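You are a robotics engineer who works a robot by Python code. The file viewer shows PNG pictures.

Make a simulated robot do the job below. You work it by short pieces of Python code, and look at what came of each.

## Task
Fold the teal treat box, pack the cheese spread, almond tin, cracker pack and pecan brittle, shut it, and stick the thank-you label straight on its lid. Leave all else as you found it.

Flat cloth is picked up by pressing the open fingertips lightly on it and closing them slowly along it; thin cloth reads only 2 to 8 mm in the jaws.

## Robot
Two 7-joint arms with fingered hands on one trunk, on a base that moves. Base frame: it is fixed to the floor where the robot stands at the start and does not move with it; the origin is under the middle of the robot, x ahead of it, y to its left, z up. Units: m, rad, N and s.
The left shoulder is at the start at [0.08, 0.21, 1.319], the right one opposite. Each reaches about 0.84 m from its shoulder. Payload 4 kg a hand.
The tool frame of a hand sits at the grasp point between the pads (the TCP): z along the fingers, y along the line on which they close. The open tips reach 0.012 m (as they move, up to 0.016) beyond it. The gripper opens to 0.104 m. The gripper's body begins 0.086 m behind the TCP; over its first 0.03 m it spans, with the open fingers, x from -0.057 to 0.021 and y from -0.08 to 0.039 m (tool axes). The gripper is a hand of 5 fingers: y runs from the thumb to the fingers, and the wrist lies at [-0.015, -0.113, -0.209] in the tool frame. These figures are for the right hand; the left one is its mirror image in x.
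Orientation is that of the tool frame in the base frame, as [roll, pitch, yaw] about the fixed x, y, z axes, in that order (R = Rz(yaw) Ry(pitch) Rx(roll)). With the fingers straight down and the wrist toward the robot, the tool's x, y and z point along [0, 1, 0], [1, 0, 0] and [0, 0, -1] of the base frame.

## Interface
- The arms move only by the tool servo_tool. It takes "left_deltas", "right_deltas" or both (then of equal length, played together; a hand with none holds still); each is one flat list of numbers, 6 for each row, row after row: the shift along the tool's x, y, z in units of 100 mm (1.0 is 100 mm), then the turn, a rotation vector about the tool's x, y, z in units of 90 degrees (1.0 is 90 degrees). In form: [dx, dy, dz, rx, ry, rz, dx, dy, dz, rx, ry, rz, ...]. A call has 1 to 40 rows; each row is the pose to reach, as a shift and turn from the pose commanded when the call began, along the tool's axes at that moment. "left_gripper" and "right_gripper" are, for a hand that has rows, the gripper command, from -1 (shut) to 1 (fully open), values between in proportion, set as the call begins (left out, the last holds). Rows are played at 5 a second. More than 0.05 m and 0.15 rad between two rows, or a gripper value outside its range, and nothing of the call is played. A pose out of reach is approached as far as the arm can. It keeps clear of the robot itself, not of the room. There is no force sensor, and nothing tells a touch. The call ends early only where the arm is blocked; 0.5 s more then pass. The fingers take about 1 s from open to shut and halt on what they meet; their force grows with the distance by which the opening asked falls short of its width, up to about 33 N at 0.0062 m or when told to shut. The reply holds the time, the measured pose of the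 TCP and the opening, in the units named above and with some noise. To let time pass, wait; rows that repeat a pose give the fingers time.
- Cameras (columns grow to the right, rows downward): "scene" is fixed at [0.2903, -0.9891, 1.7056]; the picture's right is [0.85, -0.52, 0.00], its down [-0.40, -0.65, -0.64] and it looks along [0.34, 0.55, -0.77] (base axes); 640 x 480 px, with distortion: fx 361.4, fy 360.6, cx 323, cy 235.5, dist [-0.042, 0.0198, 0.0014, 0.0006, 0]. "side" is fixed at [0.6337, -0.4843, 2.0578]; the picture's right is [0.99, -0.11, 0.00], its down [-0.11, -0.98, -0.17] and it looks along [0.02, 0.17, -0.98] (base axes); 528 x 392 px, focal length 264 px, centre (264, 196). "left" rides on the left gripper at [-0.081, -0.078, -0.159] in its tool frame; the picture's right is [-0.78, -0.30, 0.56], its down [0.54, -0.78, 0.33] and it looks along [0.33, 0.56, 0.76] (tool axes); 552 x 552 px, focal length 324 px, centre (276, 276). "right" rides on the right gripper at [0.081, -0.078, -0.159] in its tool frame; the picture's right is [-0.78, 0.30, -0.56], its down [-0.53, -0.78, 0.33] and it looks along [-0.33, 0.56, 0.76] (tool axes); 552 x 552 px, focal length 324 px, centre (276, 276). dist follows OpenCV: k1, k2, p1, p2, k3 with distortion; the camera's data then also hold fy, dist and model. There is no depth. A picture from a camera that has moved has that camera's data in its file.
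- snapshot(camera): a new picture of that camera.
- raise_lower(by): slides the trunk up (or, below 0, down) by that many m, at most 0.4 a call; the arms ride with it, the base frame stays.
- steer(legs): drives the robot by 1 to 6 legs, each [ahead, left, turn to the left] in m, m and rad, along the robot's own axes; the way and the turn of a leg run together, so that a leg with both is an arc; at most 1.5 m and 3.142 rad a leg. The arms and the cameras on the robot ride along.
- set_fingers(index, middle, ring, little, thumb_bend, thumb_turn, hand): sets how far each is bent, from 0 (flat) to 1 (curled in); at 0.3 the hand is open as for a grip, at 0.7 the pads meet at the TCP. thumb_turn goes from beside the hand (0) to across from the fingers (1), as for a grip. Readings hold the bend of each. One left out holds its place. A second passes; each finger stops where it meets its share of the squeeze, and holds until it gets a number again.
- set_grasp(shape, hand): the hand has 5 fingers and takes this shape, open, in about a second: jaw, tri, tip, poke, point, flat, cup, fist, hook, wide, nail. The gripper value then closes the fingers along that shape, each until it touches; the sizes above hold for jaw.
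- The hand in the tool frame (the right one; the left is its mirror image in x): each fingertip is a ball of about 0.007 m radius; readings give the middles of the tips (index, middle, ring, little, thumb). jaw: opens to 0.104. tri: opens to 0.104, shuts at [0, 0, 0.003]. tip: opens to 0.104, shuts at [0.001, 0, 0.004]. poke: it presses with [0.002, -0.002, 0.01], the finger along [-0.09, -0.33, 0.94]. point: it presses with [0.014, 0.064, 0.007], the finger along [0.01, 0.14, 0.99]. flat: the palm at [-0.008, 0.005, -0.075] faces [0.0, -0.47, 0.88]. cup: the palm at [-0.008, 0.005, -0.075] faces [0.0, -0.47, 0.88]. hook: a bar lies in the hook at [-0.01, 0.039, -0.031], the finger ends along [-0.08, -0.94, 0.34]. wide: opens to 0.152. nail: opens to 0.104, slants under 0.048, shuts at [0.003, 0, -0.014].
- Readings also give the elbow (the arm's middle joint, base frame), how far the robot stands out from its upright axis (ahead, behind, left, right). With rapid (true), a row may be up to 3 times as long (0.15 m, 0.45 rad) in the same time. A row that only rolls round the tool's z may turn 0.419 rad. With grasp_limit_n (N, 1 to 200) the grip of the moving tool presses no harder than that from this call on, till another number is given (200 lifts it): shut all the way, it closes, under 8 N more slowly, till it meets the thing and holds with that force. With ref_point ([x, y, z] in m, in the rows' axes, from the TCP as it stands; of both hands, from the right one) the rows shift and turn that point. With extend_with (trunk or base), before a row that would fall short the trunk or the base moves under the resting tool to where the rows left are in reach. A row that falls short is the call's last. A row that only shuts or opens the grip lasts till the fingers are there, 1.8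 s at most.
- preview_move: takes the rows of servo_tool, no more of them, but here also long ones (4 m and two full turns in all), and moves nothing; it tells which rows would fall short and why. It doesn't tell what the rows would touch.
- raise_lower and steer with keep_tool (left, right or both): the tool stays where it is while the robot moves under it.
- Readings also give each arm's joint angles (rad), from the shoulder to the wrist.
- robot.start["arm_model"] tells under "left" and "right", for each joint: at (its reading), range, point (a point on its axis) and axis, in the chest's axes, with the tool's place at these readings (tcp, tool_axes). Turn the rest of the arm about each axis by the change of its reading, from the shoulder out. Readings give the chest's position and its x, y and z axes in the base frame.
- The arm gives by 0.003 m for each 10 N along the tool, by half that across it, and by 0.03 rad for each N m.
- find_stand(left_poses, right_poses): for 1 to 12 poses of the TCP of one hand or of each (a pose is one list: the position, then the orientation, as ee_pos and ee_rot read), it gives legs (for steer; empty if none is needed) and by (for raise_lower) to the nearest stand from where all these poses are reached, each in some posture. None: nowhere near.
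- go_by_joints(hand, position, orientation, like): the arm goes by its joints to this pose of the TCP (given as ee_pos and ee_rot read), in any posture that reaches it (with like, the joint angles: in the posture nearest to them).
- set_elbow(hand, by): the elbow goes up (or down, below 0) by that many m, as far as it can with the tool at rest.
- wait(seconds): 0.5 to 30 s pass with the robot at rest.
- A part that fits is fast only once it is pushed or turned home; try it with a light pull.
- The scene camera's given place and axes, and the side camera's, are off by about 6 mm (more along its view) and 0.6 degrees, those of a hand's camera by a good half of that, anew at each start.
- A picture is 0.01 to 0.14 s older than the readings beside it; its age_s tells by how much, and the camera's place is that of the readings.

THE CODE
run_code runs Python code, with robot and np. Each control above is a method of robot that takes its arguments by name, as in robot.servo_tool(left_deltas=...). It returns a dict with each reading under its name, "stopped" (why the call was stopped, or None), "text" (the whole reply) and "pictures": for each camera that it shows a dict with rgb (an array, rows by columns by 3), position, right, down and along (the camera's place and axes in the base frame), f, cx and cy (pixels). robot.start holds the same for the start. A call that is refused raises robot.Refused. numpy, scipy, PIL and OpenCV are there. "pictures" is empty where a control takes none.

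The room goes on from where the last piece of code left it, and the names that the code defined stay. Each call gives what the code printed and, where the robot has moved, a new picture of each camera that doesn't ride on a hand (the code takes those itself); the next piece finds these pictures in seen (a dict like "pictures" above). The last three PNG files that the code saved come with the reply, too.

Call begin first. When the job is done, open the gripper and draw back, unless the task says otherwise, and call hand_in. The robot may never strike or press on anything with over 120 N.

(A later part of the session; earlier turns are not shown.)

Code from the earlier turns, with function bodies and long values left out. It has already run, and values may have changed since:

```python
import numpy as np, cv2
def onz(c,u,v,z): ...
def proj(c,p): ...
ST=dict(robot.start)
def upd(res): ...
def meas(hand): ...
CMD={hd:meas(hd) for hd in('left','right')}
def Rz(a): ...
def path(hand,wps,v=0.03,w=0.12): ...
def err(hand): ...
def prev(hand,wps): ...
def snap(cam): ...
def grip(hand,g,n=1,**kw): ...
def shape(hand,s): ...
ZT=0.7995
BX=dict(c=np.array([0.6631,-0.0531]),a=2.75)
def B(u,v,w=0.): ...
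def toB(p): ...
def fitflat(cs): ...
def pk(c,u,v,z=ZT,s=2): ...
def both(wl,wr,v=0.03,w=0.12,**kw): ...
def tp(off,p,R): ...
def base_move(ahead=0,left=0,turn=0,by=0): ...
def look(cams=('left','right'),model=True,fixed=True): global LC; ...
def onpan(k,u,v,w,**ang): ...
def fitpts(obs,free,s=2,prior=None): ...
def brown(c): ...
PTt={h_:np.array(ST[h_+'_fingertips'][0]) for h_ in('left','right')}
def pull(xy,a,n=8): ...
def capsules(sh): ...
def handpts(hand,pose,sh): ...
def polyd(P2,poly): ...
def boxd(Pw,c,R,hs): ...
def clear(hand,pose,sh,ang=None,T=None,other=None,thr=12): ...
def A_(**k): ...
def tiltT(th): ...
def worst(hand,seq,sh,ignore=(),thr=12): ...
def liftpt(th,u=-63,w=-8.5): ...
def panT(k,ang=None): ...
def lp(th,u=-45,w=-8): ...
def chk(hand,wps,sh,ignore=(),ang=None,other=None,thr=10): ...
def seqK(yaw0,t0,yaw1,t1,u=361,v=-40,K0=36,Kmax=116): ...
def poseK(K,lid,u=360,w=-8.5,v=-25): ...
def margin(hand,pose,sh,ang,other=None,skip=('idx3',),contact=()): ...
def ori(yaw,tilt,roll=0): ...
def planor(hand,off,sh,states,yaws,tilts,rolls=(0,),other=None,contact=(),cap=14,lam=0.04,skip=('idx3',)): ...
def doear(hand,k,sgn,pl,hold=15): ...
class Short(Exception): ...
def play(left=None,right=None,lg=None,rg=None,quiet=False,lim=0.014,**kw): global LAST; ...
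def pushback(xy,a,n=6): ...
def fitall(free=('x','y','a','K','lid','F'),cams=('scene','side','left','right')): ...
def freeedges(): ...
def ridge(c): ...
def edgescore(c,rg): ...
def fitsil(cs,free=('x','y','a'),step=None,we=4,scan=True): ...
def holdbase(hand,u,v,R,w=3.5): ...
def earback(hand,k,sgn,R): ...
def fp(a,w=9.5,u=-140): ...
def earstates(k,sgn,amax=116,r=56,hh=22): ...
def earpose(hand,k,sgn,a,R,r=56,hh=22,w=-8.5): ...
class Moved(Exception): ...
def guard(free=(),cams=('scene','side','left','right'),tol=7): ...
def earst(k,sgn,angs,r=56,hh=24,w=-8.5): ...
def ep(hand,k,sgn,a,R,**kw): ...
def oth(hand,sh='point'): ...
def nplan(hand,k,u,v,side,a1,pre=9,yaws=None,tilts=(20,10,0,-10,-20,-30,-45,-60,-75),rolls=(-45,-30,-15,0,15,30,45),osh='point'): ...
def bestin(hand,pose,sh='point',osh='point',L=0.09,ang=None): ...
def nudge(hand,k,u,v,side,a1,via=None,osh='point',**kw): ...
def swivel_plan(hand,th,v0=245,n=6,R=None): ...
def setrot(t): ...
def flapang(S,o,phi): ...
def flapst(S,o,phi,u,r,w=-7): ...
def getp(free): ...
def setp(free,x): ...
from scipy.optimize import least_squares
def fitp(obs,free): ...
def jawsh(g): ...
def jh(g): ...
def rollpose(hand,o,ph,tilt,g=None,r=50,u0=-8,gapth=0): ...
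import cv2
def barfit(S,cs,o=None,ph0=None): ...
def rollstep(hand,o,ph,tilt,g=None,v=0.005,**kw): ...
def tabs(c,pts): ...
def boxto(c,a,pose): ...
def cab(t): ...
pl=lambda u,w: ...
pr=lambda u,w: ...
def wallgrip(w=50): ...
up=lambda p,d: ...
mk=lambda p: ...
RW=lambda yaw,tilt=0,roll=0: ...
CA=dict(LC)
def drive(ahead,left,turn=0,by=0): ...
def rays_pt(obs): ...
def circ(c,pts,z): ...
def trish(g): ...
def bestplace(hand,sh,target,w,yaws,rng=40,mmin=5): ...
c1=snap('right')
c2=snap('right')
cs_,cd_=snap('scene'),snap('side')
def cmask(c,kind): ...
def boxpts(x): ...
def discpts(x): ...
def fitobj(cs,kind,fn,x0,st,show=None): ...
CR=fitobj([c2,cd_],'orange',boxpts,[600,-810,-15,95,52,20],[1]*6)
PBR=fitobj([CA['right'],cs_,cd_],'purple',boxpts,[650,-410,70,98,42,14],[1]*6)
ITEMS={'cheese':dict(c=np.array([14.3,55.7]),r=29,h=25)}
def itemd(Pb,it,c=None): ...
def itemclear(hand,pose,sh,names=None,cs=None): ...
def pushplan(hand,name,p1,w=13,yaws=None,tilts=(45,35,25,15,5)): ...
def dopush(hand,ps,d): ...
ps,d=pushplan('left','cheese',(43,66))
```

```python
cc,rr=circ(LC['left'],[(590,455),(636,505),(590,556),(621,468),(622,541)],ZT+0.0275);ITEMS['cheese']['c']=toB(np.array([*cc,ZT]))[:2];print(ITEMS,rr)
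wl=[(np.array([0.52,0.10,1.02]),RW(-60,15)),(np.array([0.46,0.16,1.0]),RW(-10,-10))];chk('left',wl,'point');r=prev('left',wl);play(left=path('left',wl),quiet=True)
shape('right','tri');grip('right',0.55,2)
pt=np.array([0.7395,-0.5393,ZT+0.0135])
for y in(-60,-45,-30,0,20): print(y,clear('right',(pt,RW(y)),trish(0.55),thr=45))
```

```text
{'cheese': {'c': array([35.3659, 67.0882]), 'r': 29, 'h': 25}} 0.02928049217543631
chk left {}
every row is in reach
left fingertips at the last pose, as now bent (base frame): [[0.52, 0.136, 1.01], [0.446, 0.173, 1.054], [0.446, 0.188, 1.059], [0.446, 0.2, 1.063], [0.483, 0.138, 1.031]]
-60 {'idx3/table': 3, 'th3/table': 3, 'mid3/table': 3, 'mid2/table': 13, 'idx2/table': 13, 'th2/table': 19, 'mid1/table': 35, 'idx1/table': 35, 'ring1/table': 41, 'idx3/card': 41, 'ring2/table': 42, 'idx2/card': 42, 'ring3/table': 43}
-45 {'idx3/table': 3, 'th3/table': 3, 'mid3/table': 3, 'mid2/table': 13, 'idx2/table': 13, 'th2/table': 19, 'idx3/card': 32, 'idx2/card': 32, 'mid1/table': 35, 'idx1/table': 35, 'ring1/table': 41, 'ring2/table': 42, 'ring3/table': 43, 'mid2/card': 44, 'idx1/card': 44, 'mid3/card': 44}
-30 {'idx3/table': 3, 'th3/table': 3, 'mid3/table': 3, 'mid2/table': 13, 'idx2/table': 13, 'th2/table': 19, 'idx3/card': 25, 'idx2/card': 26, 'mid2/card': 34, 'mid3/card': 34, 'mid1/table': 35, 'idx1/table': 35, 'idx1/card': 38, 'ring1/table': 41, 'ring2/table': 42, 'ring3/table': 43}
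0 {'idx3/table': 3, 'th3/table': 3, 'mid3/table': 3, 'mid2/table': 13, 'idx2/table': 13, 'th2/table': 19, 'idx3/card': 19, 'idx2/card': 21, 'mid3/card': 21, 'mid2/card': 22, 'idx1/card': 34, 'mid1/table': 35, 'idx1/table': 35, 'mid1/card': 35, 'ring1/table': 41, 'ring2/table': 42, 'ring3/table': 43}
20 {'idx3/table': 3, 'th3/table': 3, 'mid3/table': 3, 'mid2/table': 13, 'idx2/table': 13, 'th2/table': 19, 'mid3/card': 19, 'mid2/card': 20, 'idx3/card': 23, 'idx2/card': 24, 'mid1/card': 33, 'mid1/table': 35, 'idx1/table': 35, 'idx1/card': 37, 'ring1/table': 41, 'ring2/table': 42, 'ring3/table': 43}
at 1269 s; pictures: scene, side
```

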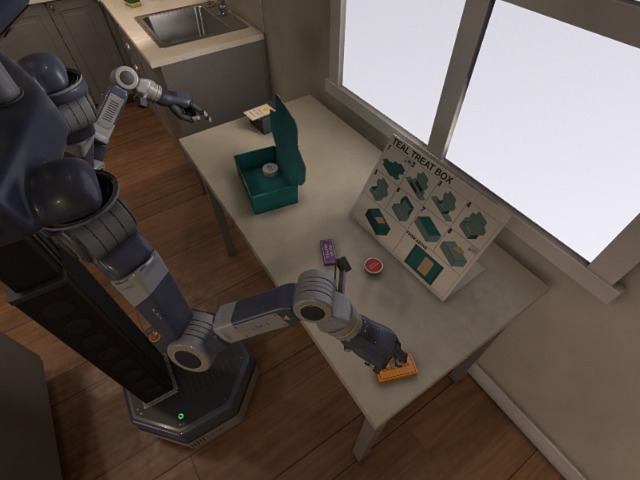

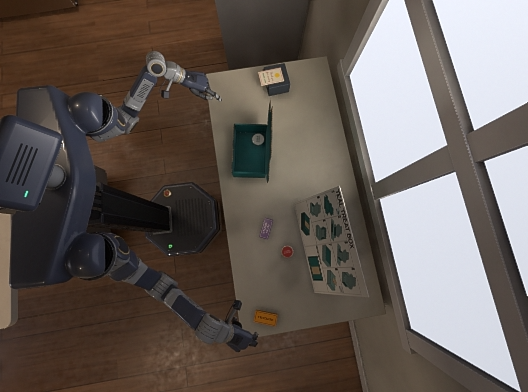

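```python
def descend(hand,p,R,via=(),sh='jaw',h=0.05):
    wl=list(via)+[(p+[0,0,h+0.05],R),(p+[0,0,h],R)];o_=chk(hand,wl,sh);r=prev(hand,wl+[(p,R)]);assert 'short' not in r['text'] and not [k for k in o_ if k!='REACH']
    play(**{hand:path(hand,wl)},quiet=True);upd(robot.wait(seconds=0.5));e=err(hand)[0]
    play(**{hand:path(hand,[(p-e+[0,0,0.01],R)],v=0.01)},quiet=True);upd(robot.wait(seconds=0.5));e=err(hand)[0]
    play(**{hand:path(hand,[(p-e,R)],v=0.004)},quiet=True);upd(robot.wait(seconds=0.5));print('off',np.round((meas(hand)[0]-p)*1000,1))
descend('right',pt,RW(-45),sh=trish(0.55));look(('right',),model=False,fixed=False)
```

```text
chk right {}
every row is in reach
right fingertips at the last pose, as now bent (base frame): [[0.78, -0.567, 0.809], [0.768, -0.579, 0.809], [0.718, -0.552, 0.868], [0.71, -0.559, 0.875], [0.707, -0.505, 0.81]]
off [-0.4  0.3 -1.1]
at 1277 s; pictures: scene, side, r.png
```

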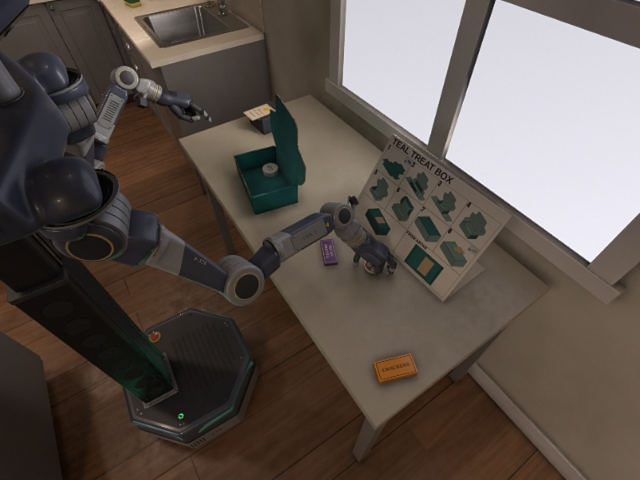

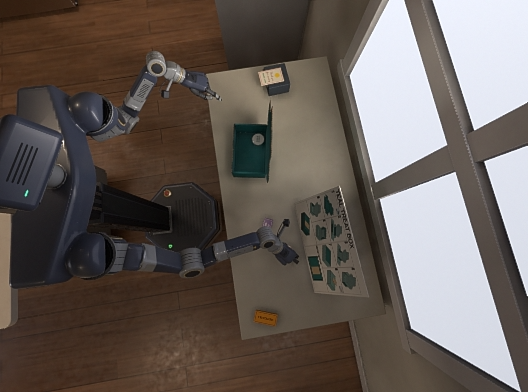

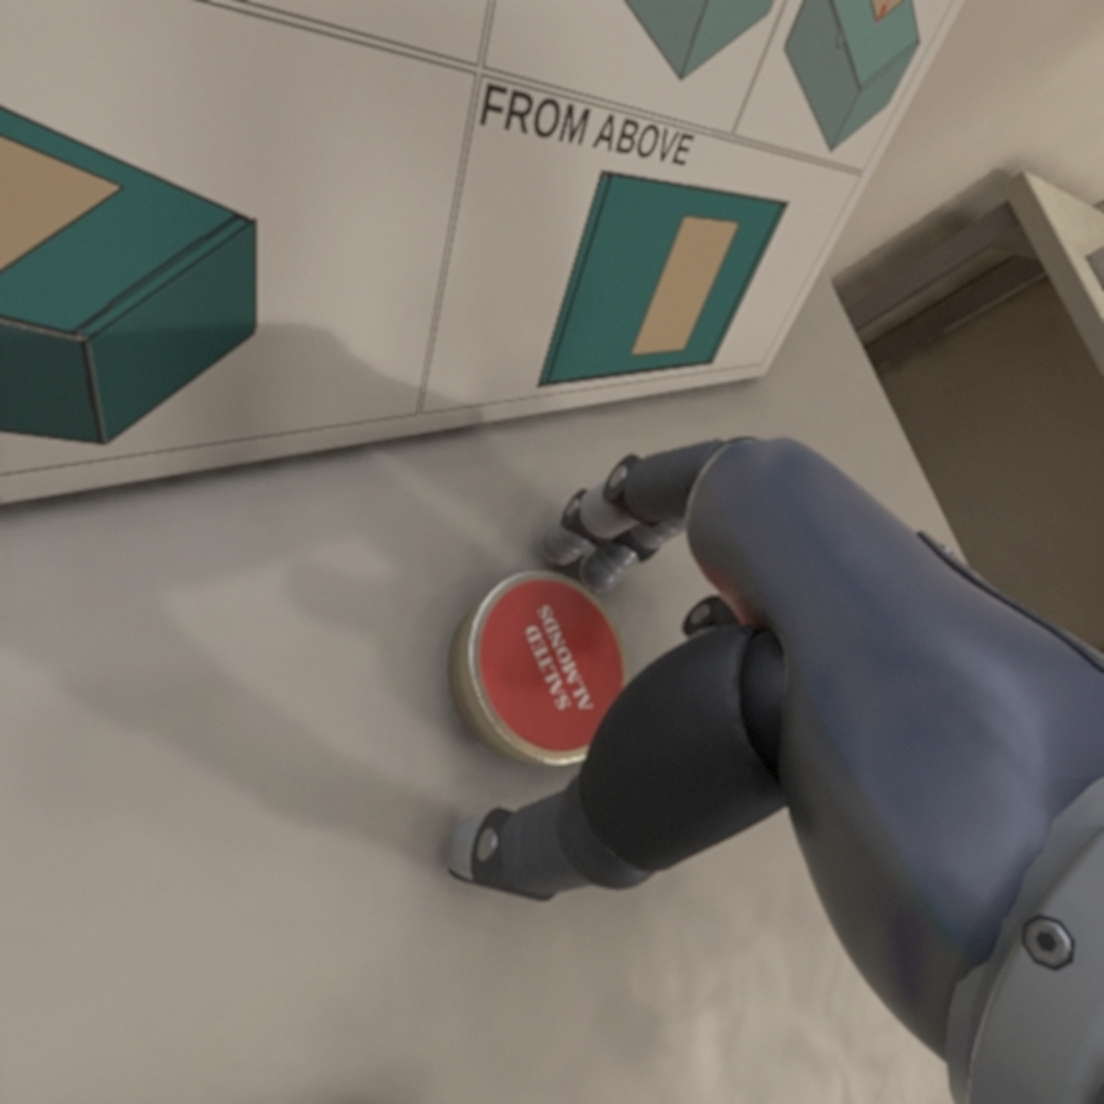

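```python
CARD=LC['right']
for z in(0.816,0.819,0.822): print(z,circ(CARD,[(467,657),(535,571),(627,670),(563,762),(485,596),(490,725)],z))
Hm=cv2.getPerspectiveTransform(np.float32([[603,171],[788,202],[712,363],[538,386]]),np.float32([[122,78],[-122,78],[-122,-78],[122,-78]]))
print(cv2.perspectiveTransform(np.float32([[[684,216],[740,222],[685,351],[631,356]]]),Hm))
grip('right',-1,7,grasp_limit_n=10);print(ST['right_finger_gap'],np.round(np.array(ST['right_fingertips'])*1000),err('right'))
zg=meas('right')[0][2]-ZT;print(zg)
play(right=path('right',[(CMD['right'][0]+[0,0,0.03],None)],v=0.008));play(right=path('right',[(CMD['right'][0]+[-0.08,0.03,0.13],None)],v=0.02));upd(robot.wait(seconds=0.5));look(('right',),model=False,fixed=False)
```

```text
0.816 (array([ 0.7414, -0.5379]), np.float64(0.02755260718190319))
0.819 (array([ 0.7414, -0.5357]), np.float64(0.027010813505035793))
0.822 (array([ 0.7414, -0.5335]), np.float64(0.026469019828186537))
[[[ 19.0696  56.9807]
  [-60.5256  57.3558]
  [-63.02   -60.6168]
  [ 17.604  -59.8686]]]
0.046 [[  9.  29.   4.]
 [ -9.  29.   4.]
 [-25.  -4. -65.]
 [-37.  -6. -70.]
 [ -0. -33.   3.]] (array([ 0.0013, -0.0003, -0.0005]), array([-0.105 ,  0.1381, -0.0228]))
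0.012299999999999978
right [ 0.7384 -0.5396  0.8416] err mm [ 0.6 -0.8 -0.7] deg [-0.1  0.2 -0. ] gap 0.046
right [ 0.661  -0.5079  0.9729] err mm [3.2 0.9 0.6] deg [-0.1  0.1 -0. ] gap 0.0457
at 1284 s; pictures: scene, side, r.png
```

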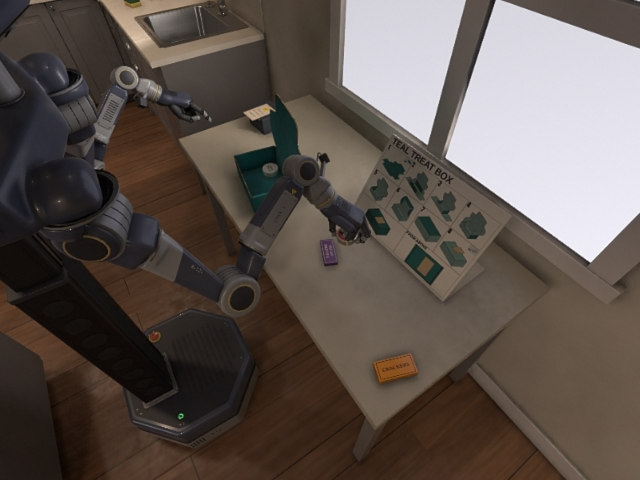

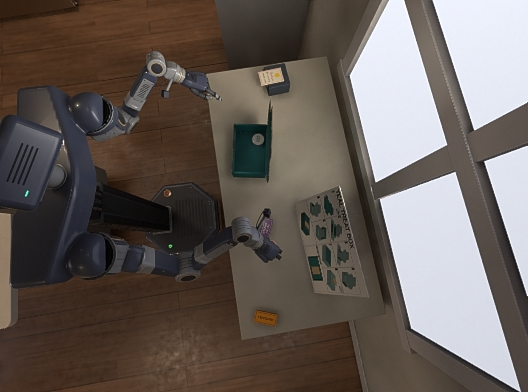

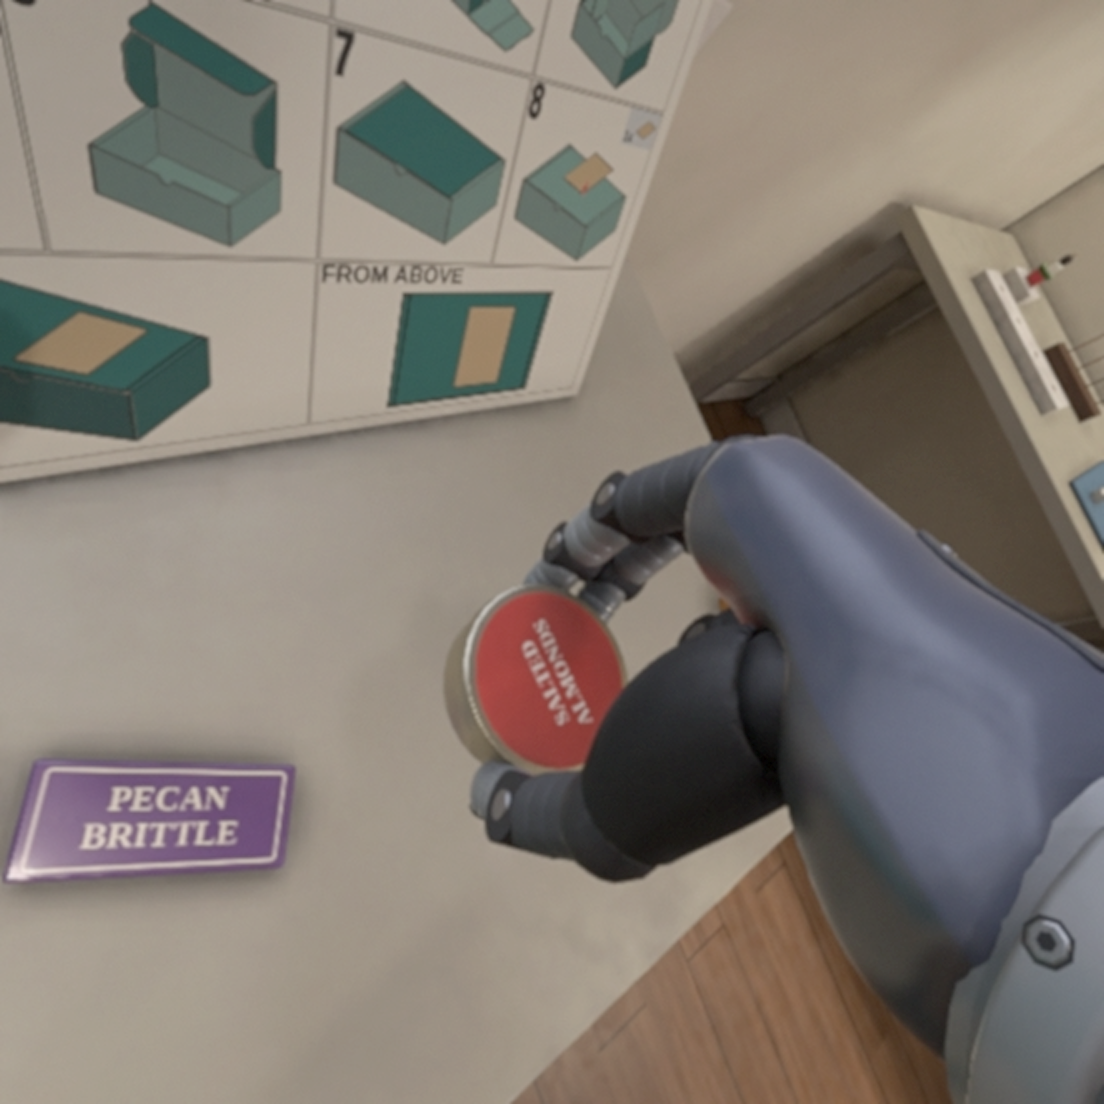

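```python
CB=LC['right']
play(right=path('right',[(np.array([0.53,-0.47,0.98]),RW(35))],v=0.025),quiet=True)
drive(0.01,0.17);guard(('K','F'))
def placeok(hand,u,v,w,y,sh,hs=(0,30,60,90)):
    m=99;nm=''
    for hh in hs:
        ps=(B(u,v,w+hh),ori(y,0));cl={k:x for k,x in clear(hand,ps,sh,thr=20).items() if k.split('/')[-1] not in('base','table') and k!='REACH'}
        cl.update({k+n:x for k,(x,n) in itemclear(hand,ps,sh).items()})
        for k,x in cl.items():
            if x<m: m,nm=x,k
    return m,nm
for u,v,y in((-27,46,90),(-27,42,90),(-30,42,80),(-27,44,70),(-30,40,90)): print(u,v,y,placeok('right',u,v,15.5,y,trish(0.25)),np.hypot(*(ITEMS['cheese']['c']-[u,v]))-56.5)
```

```text
None
[0.094, -0.0878, 0.008] [0.0982, -0.0902, 1.2619] [0.1144, 0.2593, 1.0048] [0.2402, -0.3948, 0.9836]
fit {'x': 619.8, 'y': -46.3, 'a': -8.2, 'K': 85.6, 'F': 88.2}
-27 46 90 (14, 'mid1/IL') 9.334742334636019
-27 42 90 (16.0, 'cheesering1') 10.722901652030018
-30 42 80 (13.0, 'cheesemid2') 13.515096914558967
-27 44 70 (3.2, 'cheesemid2') 10.002375163547413
-30 40 90 (17.0, 'cheesering1') 14.256387698075542
at 1289 s; pictures: scene, side
```

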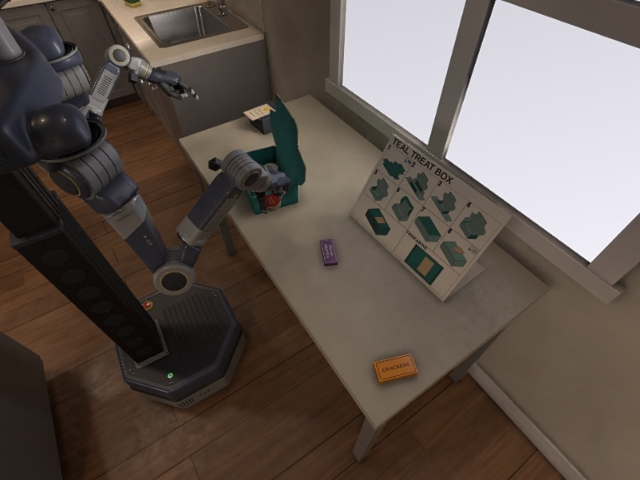

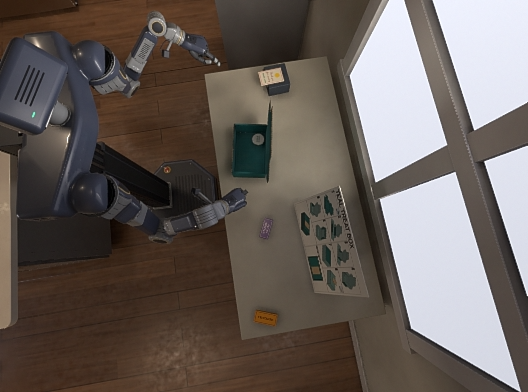

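```python
Rp=ori(90,0);pp=B(-28,48,3+zg*1000-0.3)
descend('right',pp,Rp,via=[(B(-50,-120,170),ori(70,0))],sh=trish(0),h=0.09)
grip('right',0.22,4);print(ST['right_finger_gap'])
play(right=path('right',[(CMD['right'][0]+[0,0,0.03],None)],v=0.008),quiet=True);play(right=path('right',[(B(-28,30,125),Rp),(B(-40,-40,150),ori(75,0))],v=0.02),quiet=True)
upd(robot.wait(seconds=0.5));guard(('K','F'));look(('right',))
```

```text
chk right {}
every row is in reach
right fingertips at the last pose, as now bent (base frame): [[0.594, 0.034, 0.81], [0.612, 0.033, 0.81], [0.623, -0.002, 0.88], [0.635, -0.005, 0.885], [0.595, -0.028, 0.811]]
off [-0.8 -0.7  0.3]
0.0656
fit {'x': 619.0, 'y': -44.0, 'a': -8.6, 'K': 85.5, 'F': 88.3}
at 1302 s; pictures: scene, side, r.png, s.png
```

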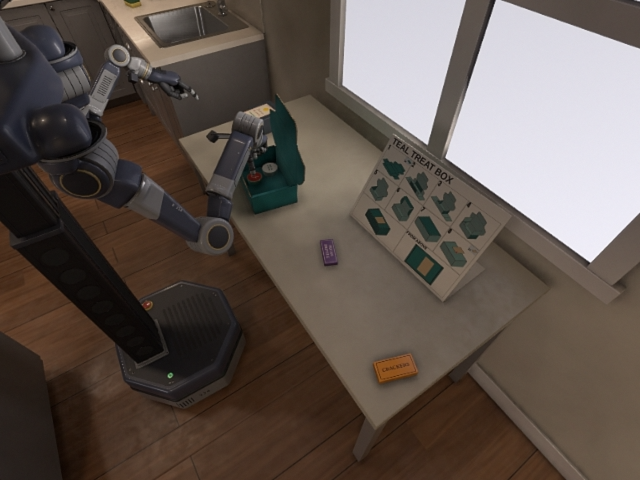

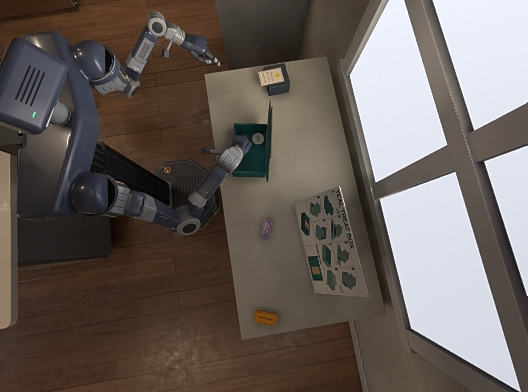

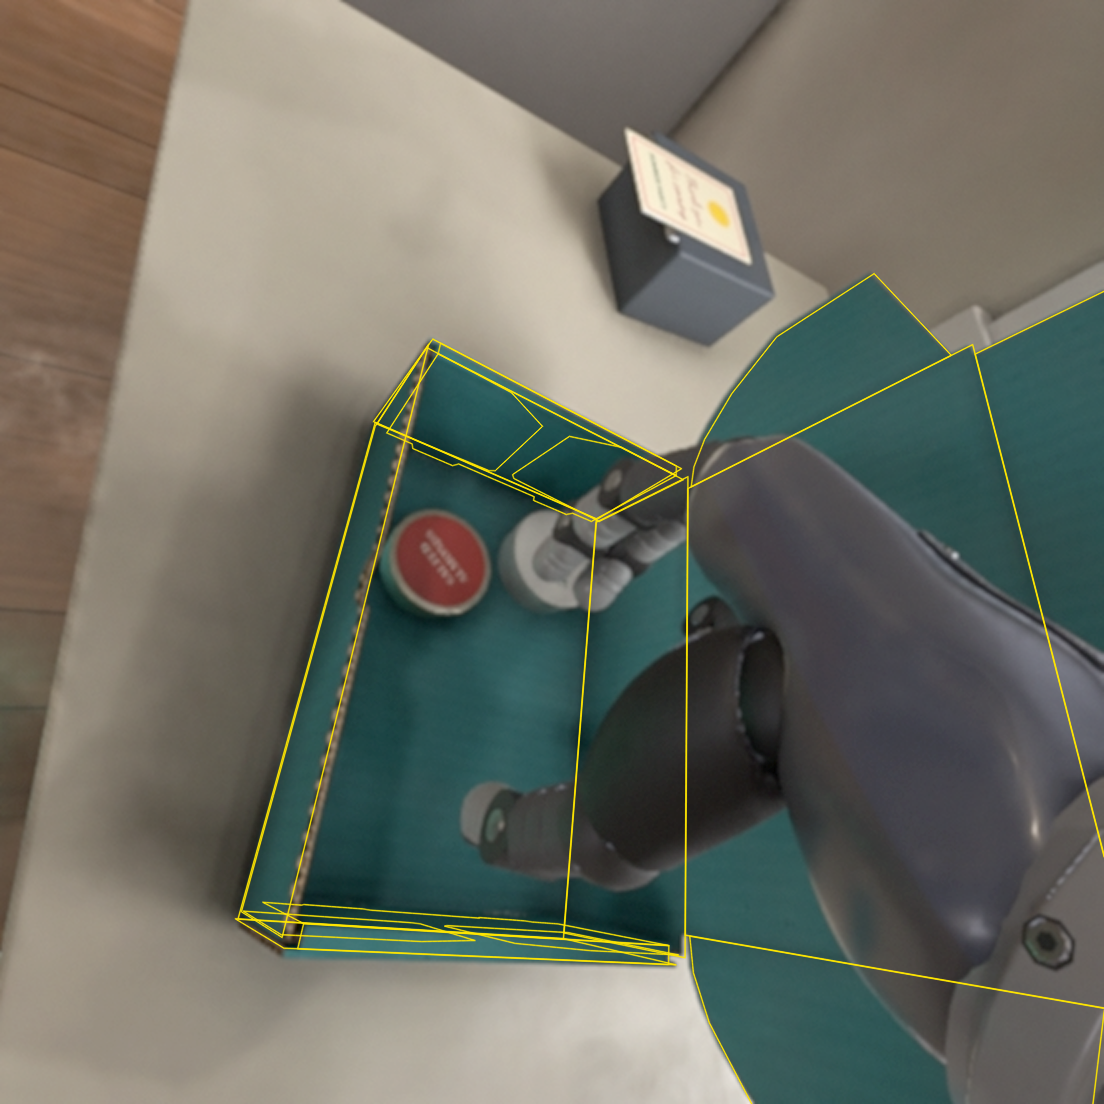

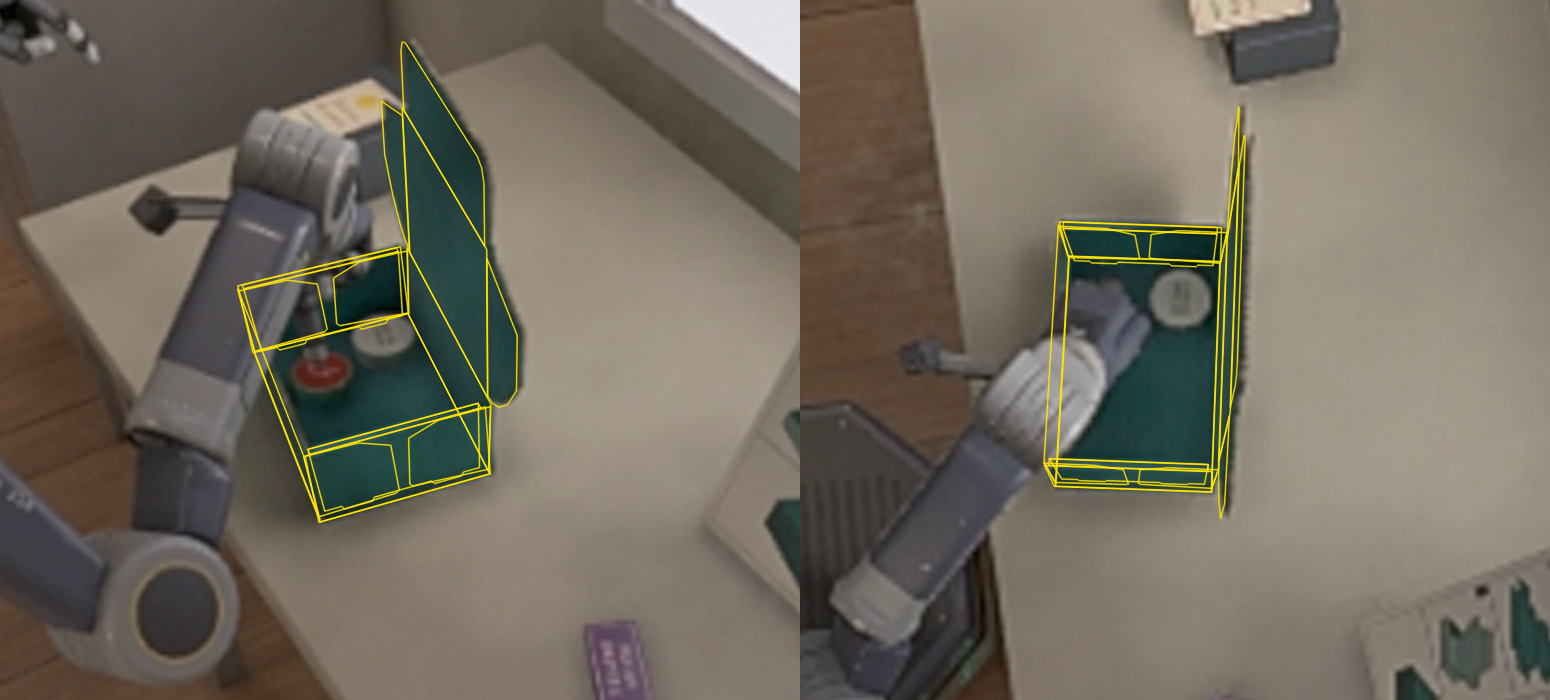

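```python
cc,rr=circ(LC['right'],[(389,555),(436,510),(490,566),(443,614),(403,522),(476,600)],ZT+0.003+0.017);ITEMS['tin']=dict(c=toB(np.array([*cc,ZT]))[:2],r=27.5,h=18);print(ITEMS,rr)
play(right=path('right',[(np.array([0.52,-0.32,0.98]),RW(60))],v=0.025),quiet=True)
drive(0.01,-0.41)
grip('right',0.45,2)
pc=np.array([0.609,-0.8148,ZT+0.0128]);descend('right',pc,RW(73),sh=trish(0.45));look(('right',),model=False,fixed=False)
```

```text
{'cheese': {'c': array([35.3659, 67.0882]), 'r': 29, 'h': 25}, 'tin': {'c': array([-30.692 ,  44.6929]), 'r': 27.5, 'h': 18}} 0.027656726902797128
None
[0.1072, -0.5, 0.001] [0.11, -0.4989, 1.2614] [0.1251, -0.1475, 1.0011] [0.2522, -0.8372, 0.9969]
chk right {}
every row is in reach
right fingertips at the last pose, as now bent (base frame): [[0.613, -0.769, 0.808], [0.629, -0.774, 0.808], [0.63, -0.829, 0.868], [0.64, -0.833, 0.874], [0.595, -0.859, 0.809]]
off [0.7 0.1 0.3]
at 1315 s; pictures: scene, side, r.png
```

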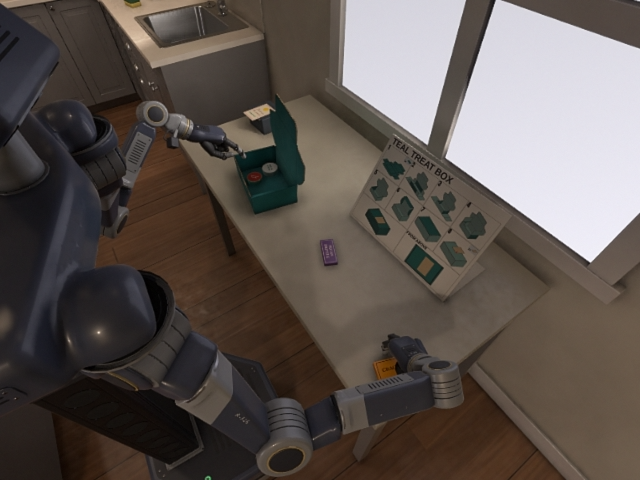

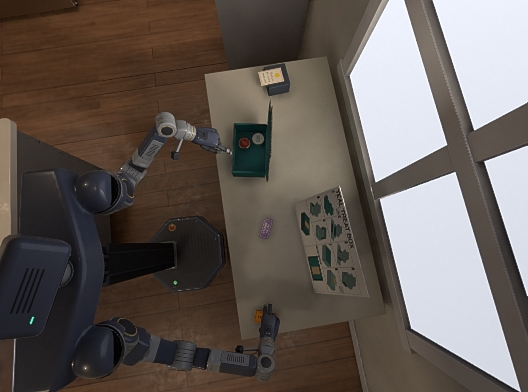

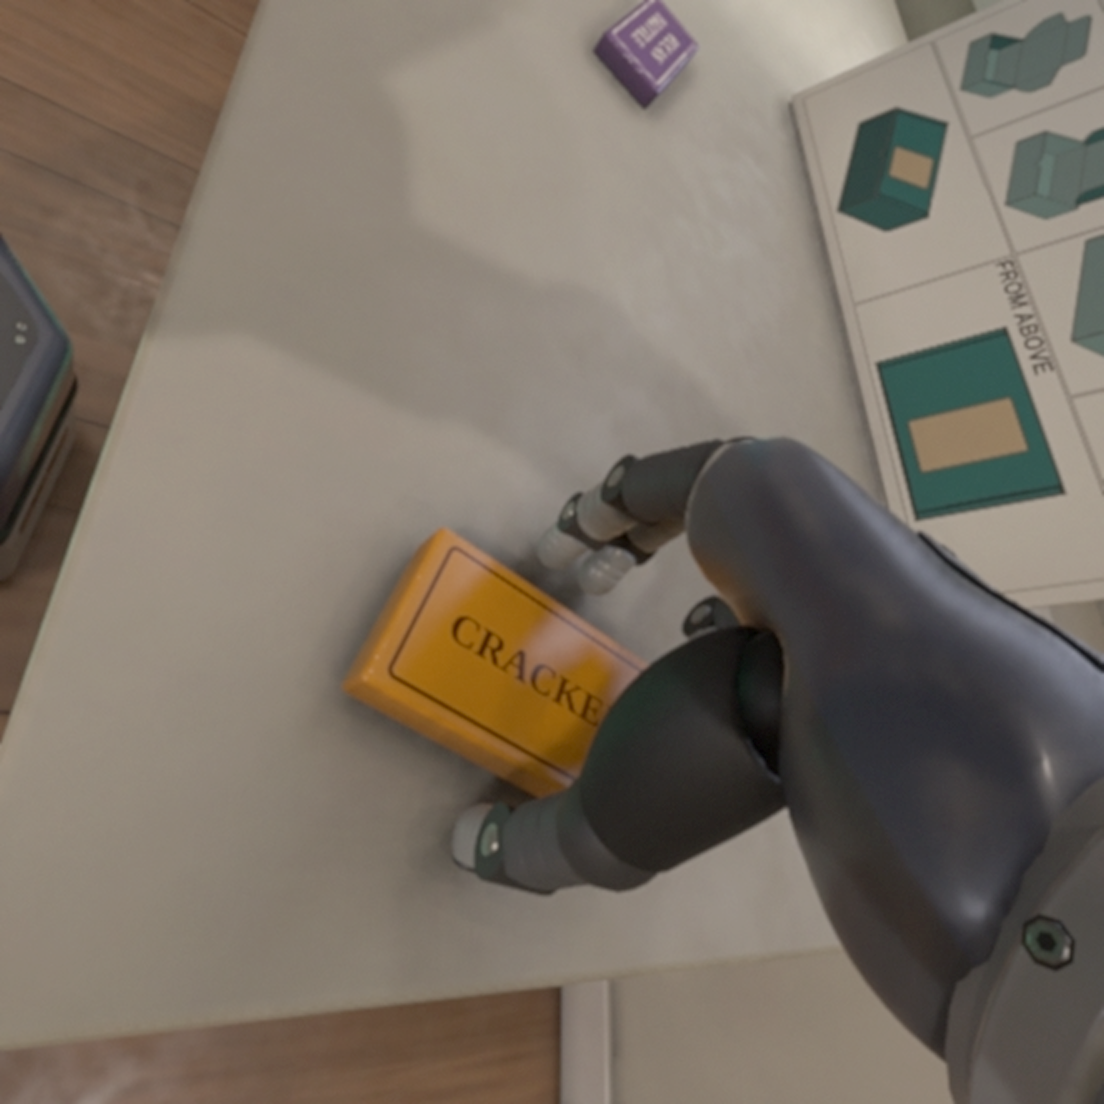

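```python
grip('right',-1,7,grasp_limit_n=10);print(ST['right_finger_gap'],np.round(np.array(ST['right_fingertips'])*1000),err('right'))
zg=meas('right')[0][2]-ZT;print(zg)
play(right=path('right',[(CMD['right'][0]+[0,0,0.03],None)],v=0.008));play(right=path('right',[(np.array([0.53,-0.74,0.98]),RW(65))],v=0.02),quiet=True)
drive(0.0,0.41);guard(('K','F'))
for u,v,y in((6,-46,90),(6,-50,90)): print(u,v,y,placeok('right',u,v,15.5,y,trish(0.15)))
look(('right',),fixed=False)
```

```text
0.0432 [[  8.  27.   5.]
 [ -8.  27.   4.]
 [-25.  -6. -64.]
 [-36.  -8. -70.]
 [  0. -33.   4.]] (array([ 0.    , -0.001 , -0.0007]), array([-0.1801,  0.115 ,  0.0066]))
0.0131
right [ 0.6088 -0.8131  0.8441] err mm [-0.9  0.6  0.8] deg [-0.2  0.1  0. ] gap 0.0432
None
[0.1066, -0.0925, 0.0] [0.1098, -0.0956, 1.2627] [0.1275, 0.2554, 1.0032] [0.2606, -0.4397, 1.0006]
fit {'x': 620.0, 'y': -44.3, 'a': -9.0, 'K': 85.7, 'F': 88.2}
6 -46 90 (10, 'th1/IR')
6 -50 90 (6, 'th1/IR')
at 1324 s; pictures: scene, side, r.png
```

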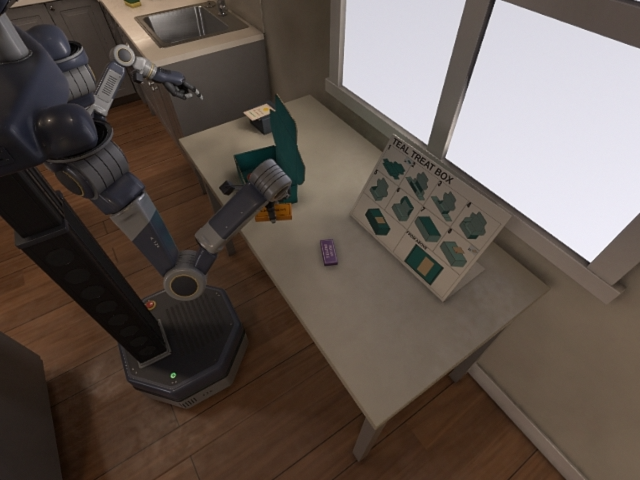

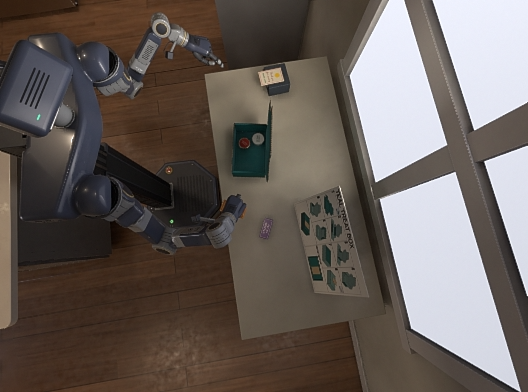

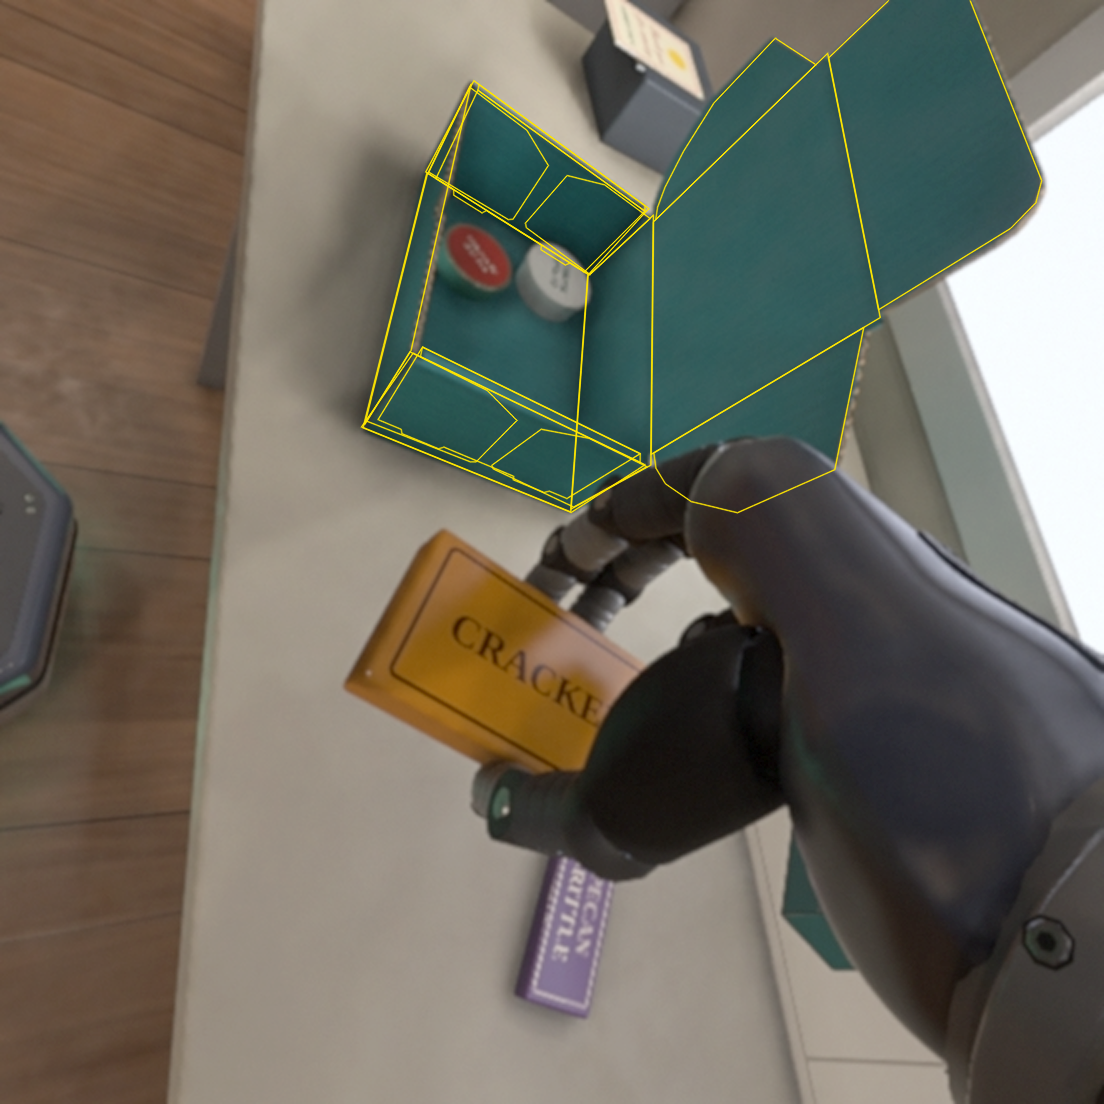

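```python
Rp=ori(90,0);pp=B(6,-45,3+zg*1000-0.3)
descend('right',pp,Rp,via=[(B(-40,-130,170),ori(85,0))],sh=trish(0),h=0.09)
grip('right',0.13,4);print(ST['right_finger_gap'])
play(right=path('right',[(CMD['right'][0]+[0,0,0.03],None)],v=0.008),quiet=True);play(right=path('right',[(B(0,-45,125),Rp),(B(-30,-130,160),ori(80,0))],v=0.02),quiet=True)
upd(robot.wait(seconds=0.5));guard(('K','F'));look(('right',))
```

```text
chk right {}
every row is in reach
right fingertips at the last pose, as now bent (base frame): [[0.615, -0.062, 0.812], [0.634, -0.065, 0.812], [0.644, -0.098, 0.881], [0.655, -0.101, 0.887], [0.615, -0.122, 0.813]]
off [-0.6  0.9  1.3]
0.0598
fit {'x': 620.3, 'y': -44.7, 'a': -8.7, 'K': 85.2, 'F': 88.5}
at 1339 s; pictures: scene, side, r.png, s.png
```

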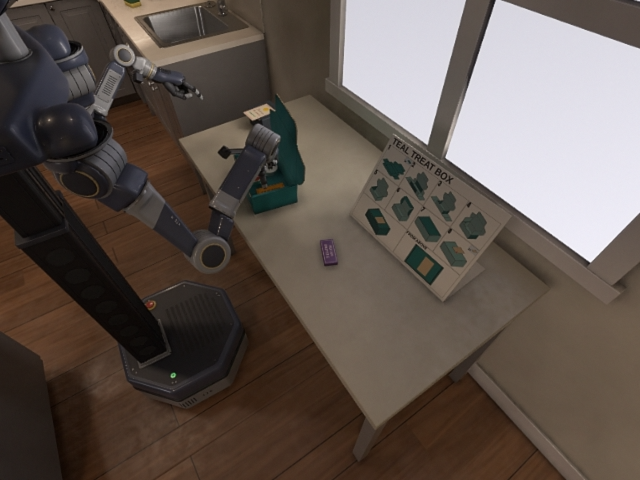

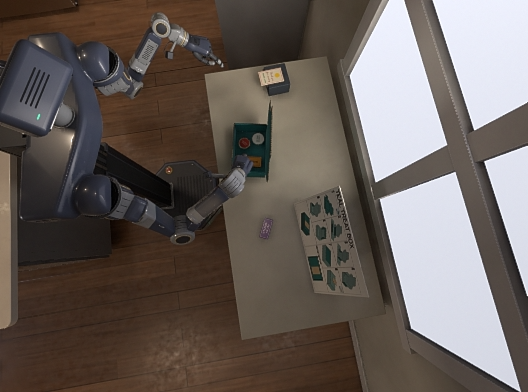

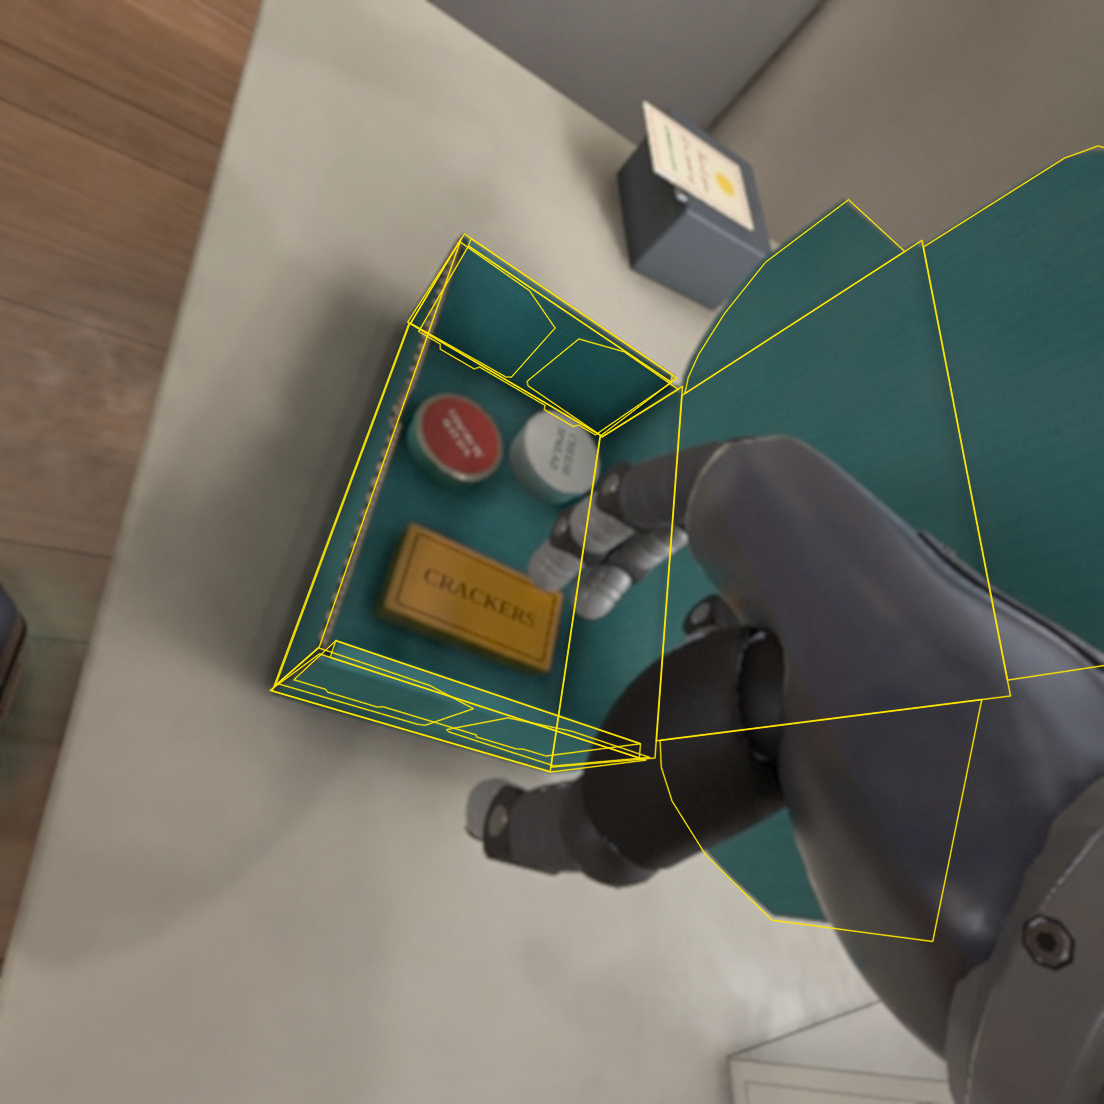

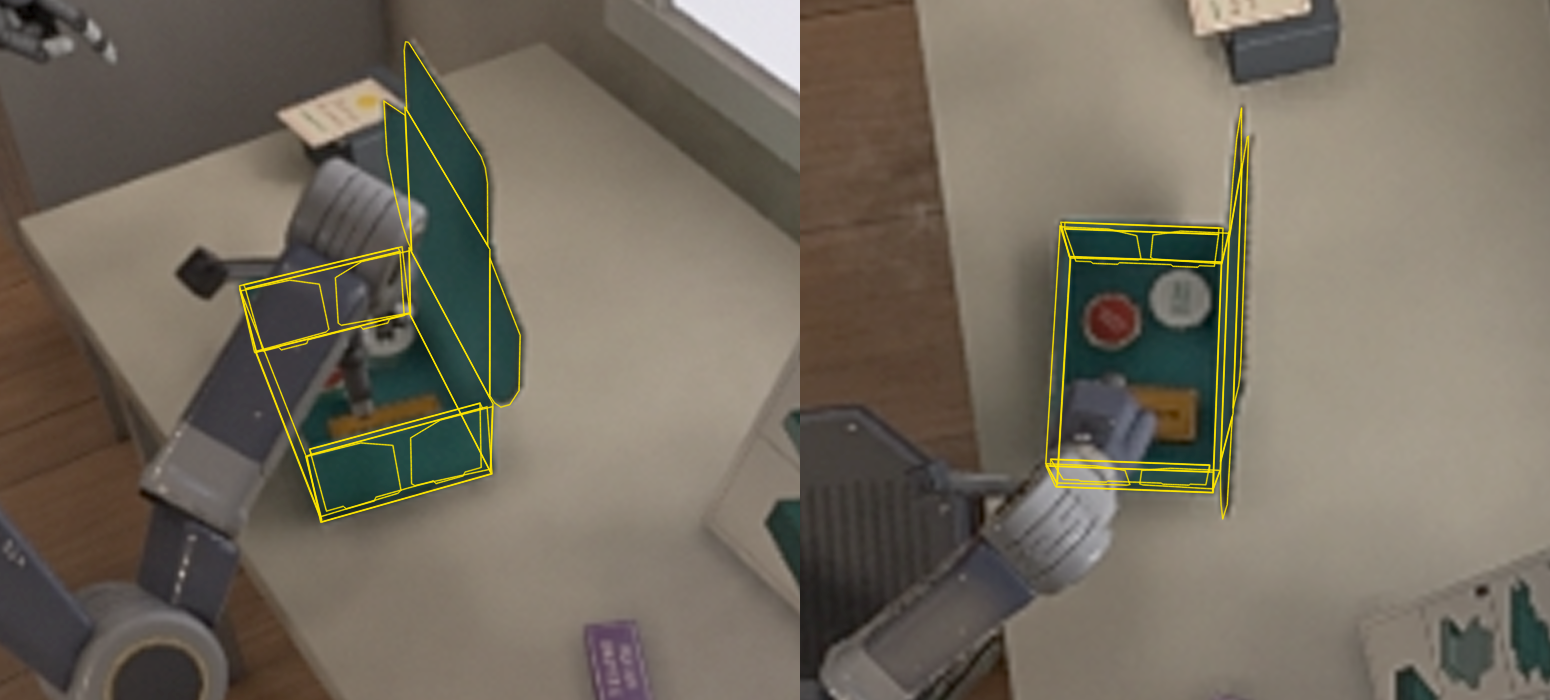

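```python
c=LC['right'];P=np.array([toB(onz(c,u/2-.25,v/2-.25,ZT+0.0188))[:2] for u,v in((412,523),(549,672),(384,605))]);print(P)
ITEMS['crackers']=dict(c=(P[0]+P[1])/2,L=97,W=47,h=16,a=0);print(ITEMS['crackers'])
play(right=path('right',[(np.array([0.55,-0.36,0.98]),RW(20))],v=0.025),quiet=True);grip('right',0.25,2)
PBR=fitobj([CB,CA['right'],snap('side')],'purple',boxpts,PBR,[1]*6)
ps,d=pushplan('left','crackers',(ITEMS['crackers']['c'][0],-72),w=12.5,yaws=range(-90,-29,15))
via=[(B(-60,120,200),ori(-45,0))]
o_=chk('left',via+ps,'point');r=prev('left',via+ps)
```

```text
[[-42.8774 -21.0287]
 [ 54.8243 -72.2476]
 [-44.3189 -69.4733]]
{'c': array([  5.9734, -46.6381]), 'L': 97, 'W': 47, 'h': 16, 'a': 0}
purple [ 656.4 -422.8   66.8   92.9   39.1    7. ] rms 0.9
push (16.4, (-60, 5, 0), 33.6)
chk left {'idx3/base': 2, 'idx3/table': 5}
every row is in reach
left fingertips at the last pose, as now bent (base frame): [[0.62, -0.084, 0.812], [0.619, -0.015, 0.875], [0.632, -0.008, 0.881], [0.643, -0.003, 0.885], [0.606, -0.058, 0.841]]
at 1342 s; pictures: scene, side
```

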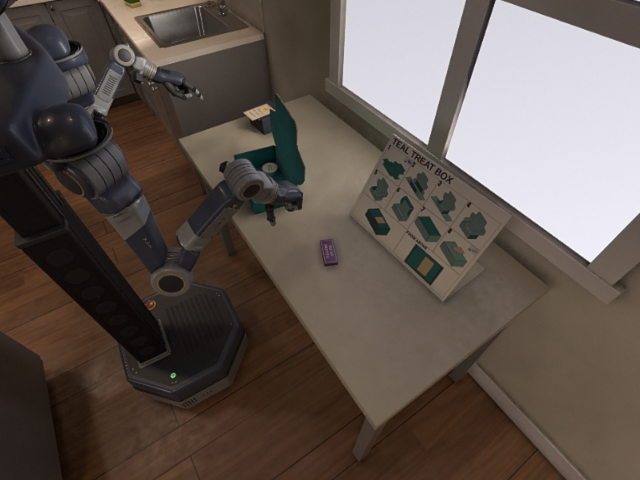

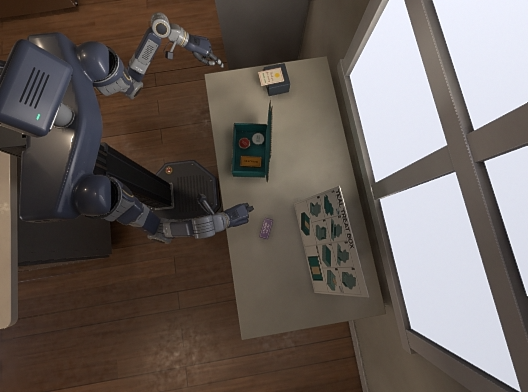

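```python
dopush('left',via+ps[1:],d) if False else (play(left=path('left',via),quiet=True),dopush('left',ps,d))
ITEMS['crackers']['c'][1]=-72
play(left=path('left',[(B(-50,110,190),ori(-55,0))]),quiet=True)
wr=[(np.array([0.615,-0.43,0.88]),RW(-23))];chk('right',wr,trish(0.25));play(right=path('right',wr),quiet=True);upd(robot.wait(seconds=0.5))
guard(('K','F'));look(fixed=False)
PBR=fitobj([LC['right'],CB,CA['right'],snap('scene')],'purple',boxpts,PBR,[1]*6)
```

```text
left [ 0.609  -0.0195  0.8179] err mm [-0.2  0.6  0.4] deg [-0.  -0.1 -0.1] gap 0.0
chk right {}
fit {'x': 621.0, 'y': -45.2, 'a': -8.3, 'K': 85.0, 'F': 88.2}
purple [ 656.4 -422.8   67.    92.3   38.8    9.9] rms 1.62
at 1357 s; pictures: scene, side, l.png, r.png
```

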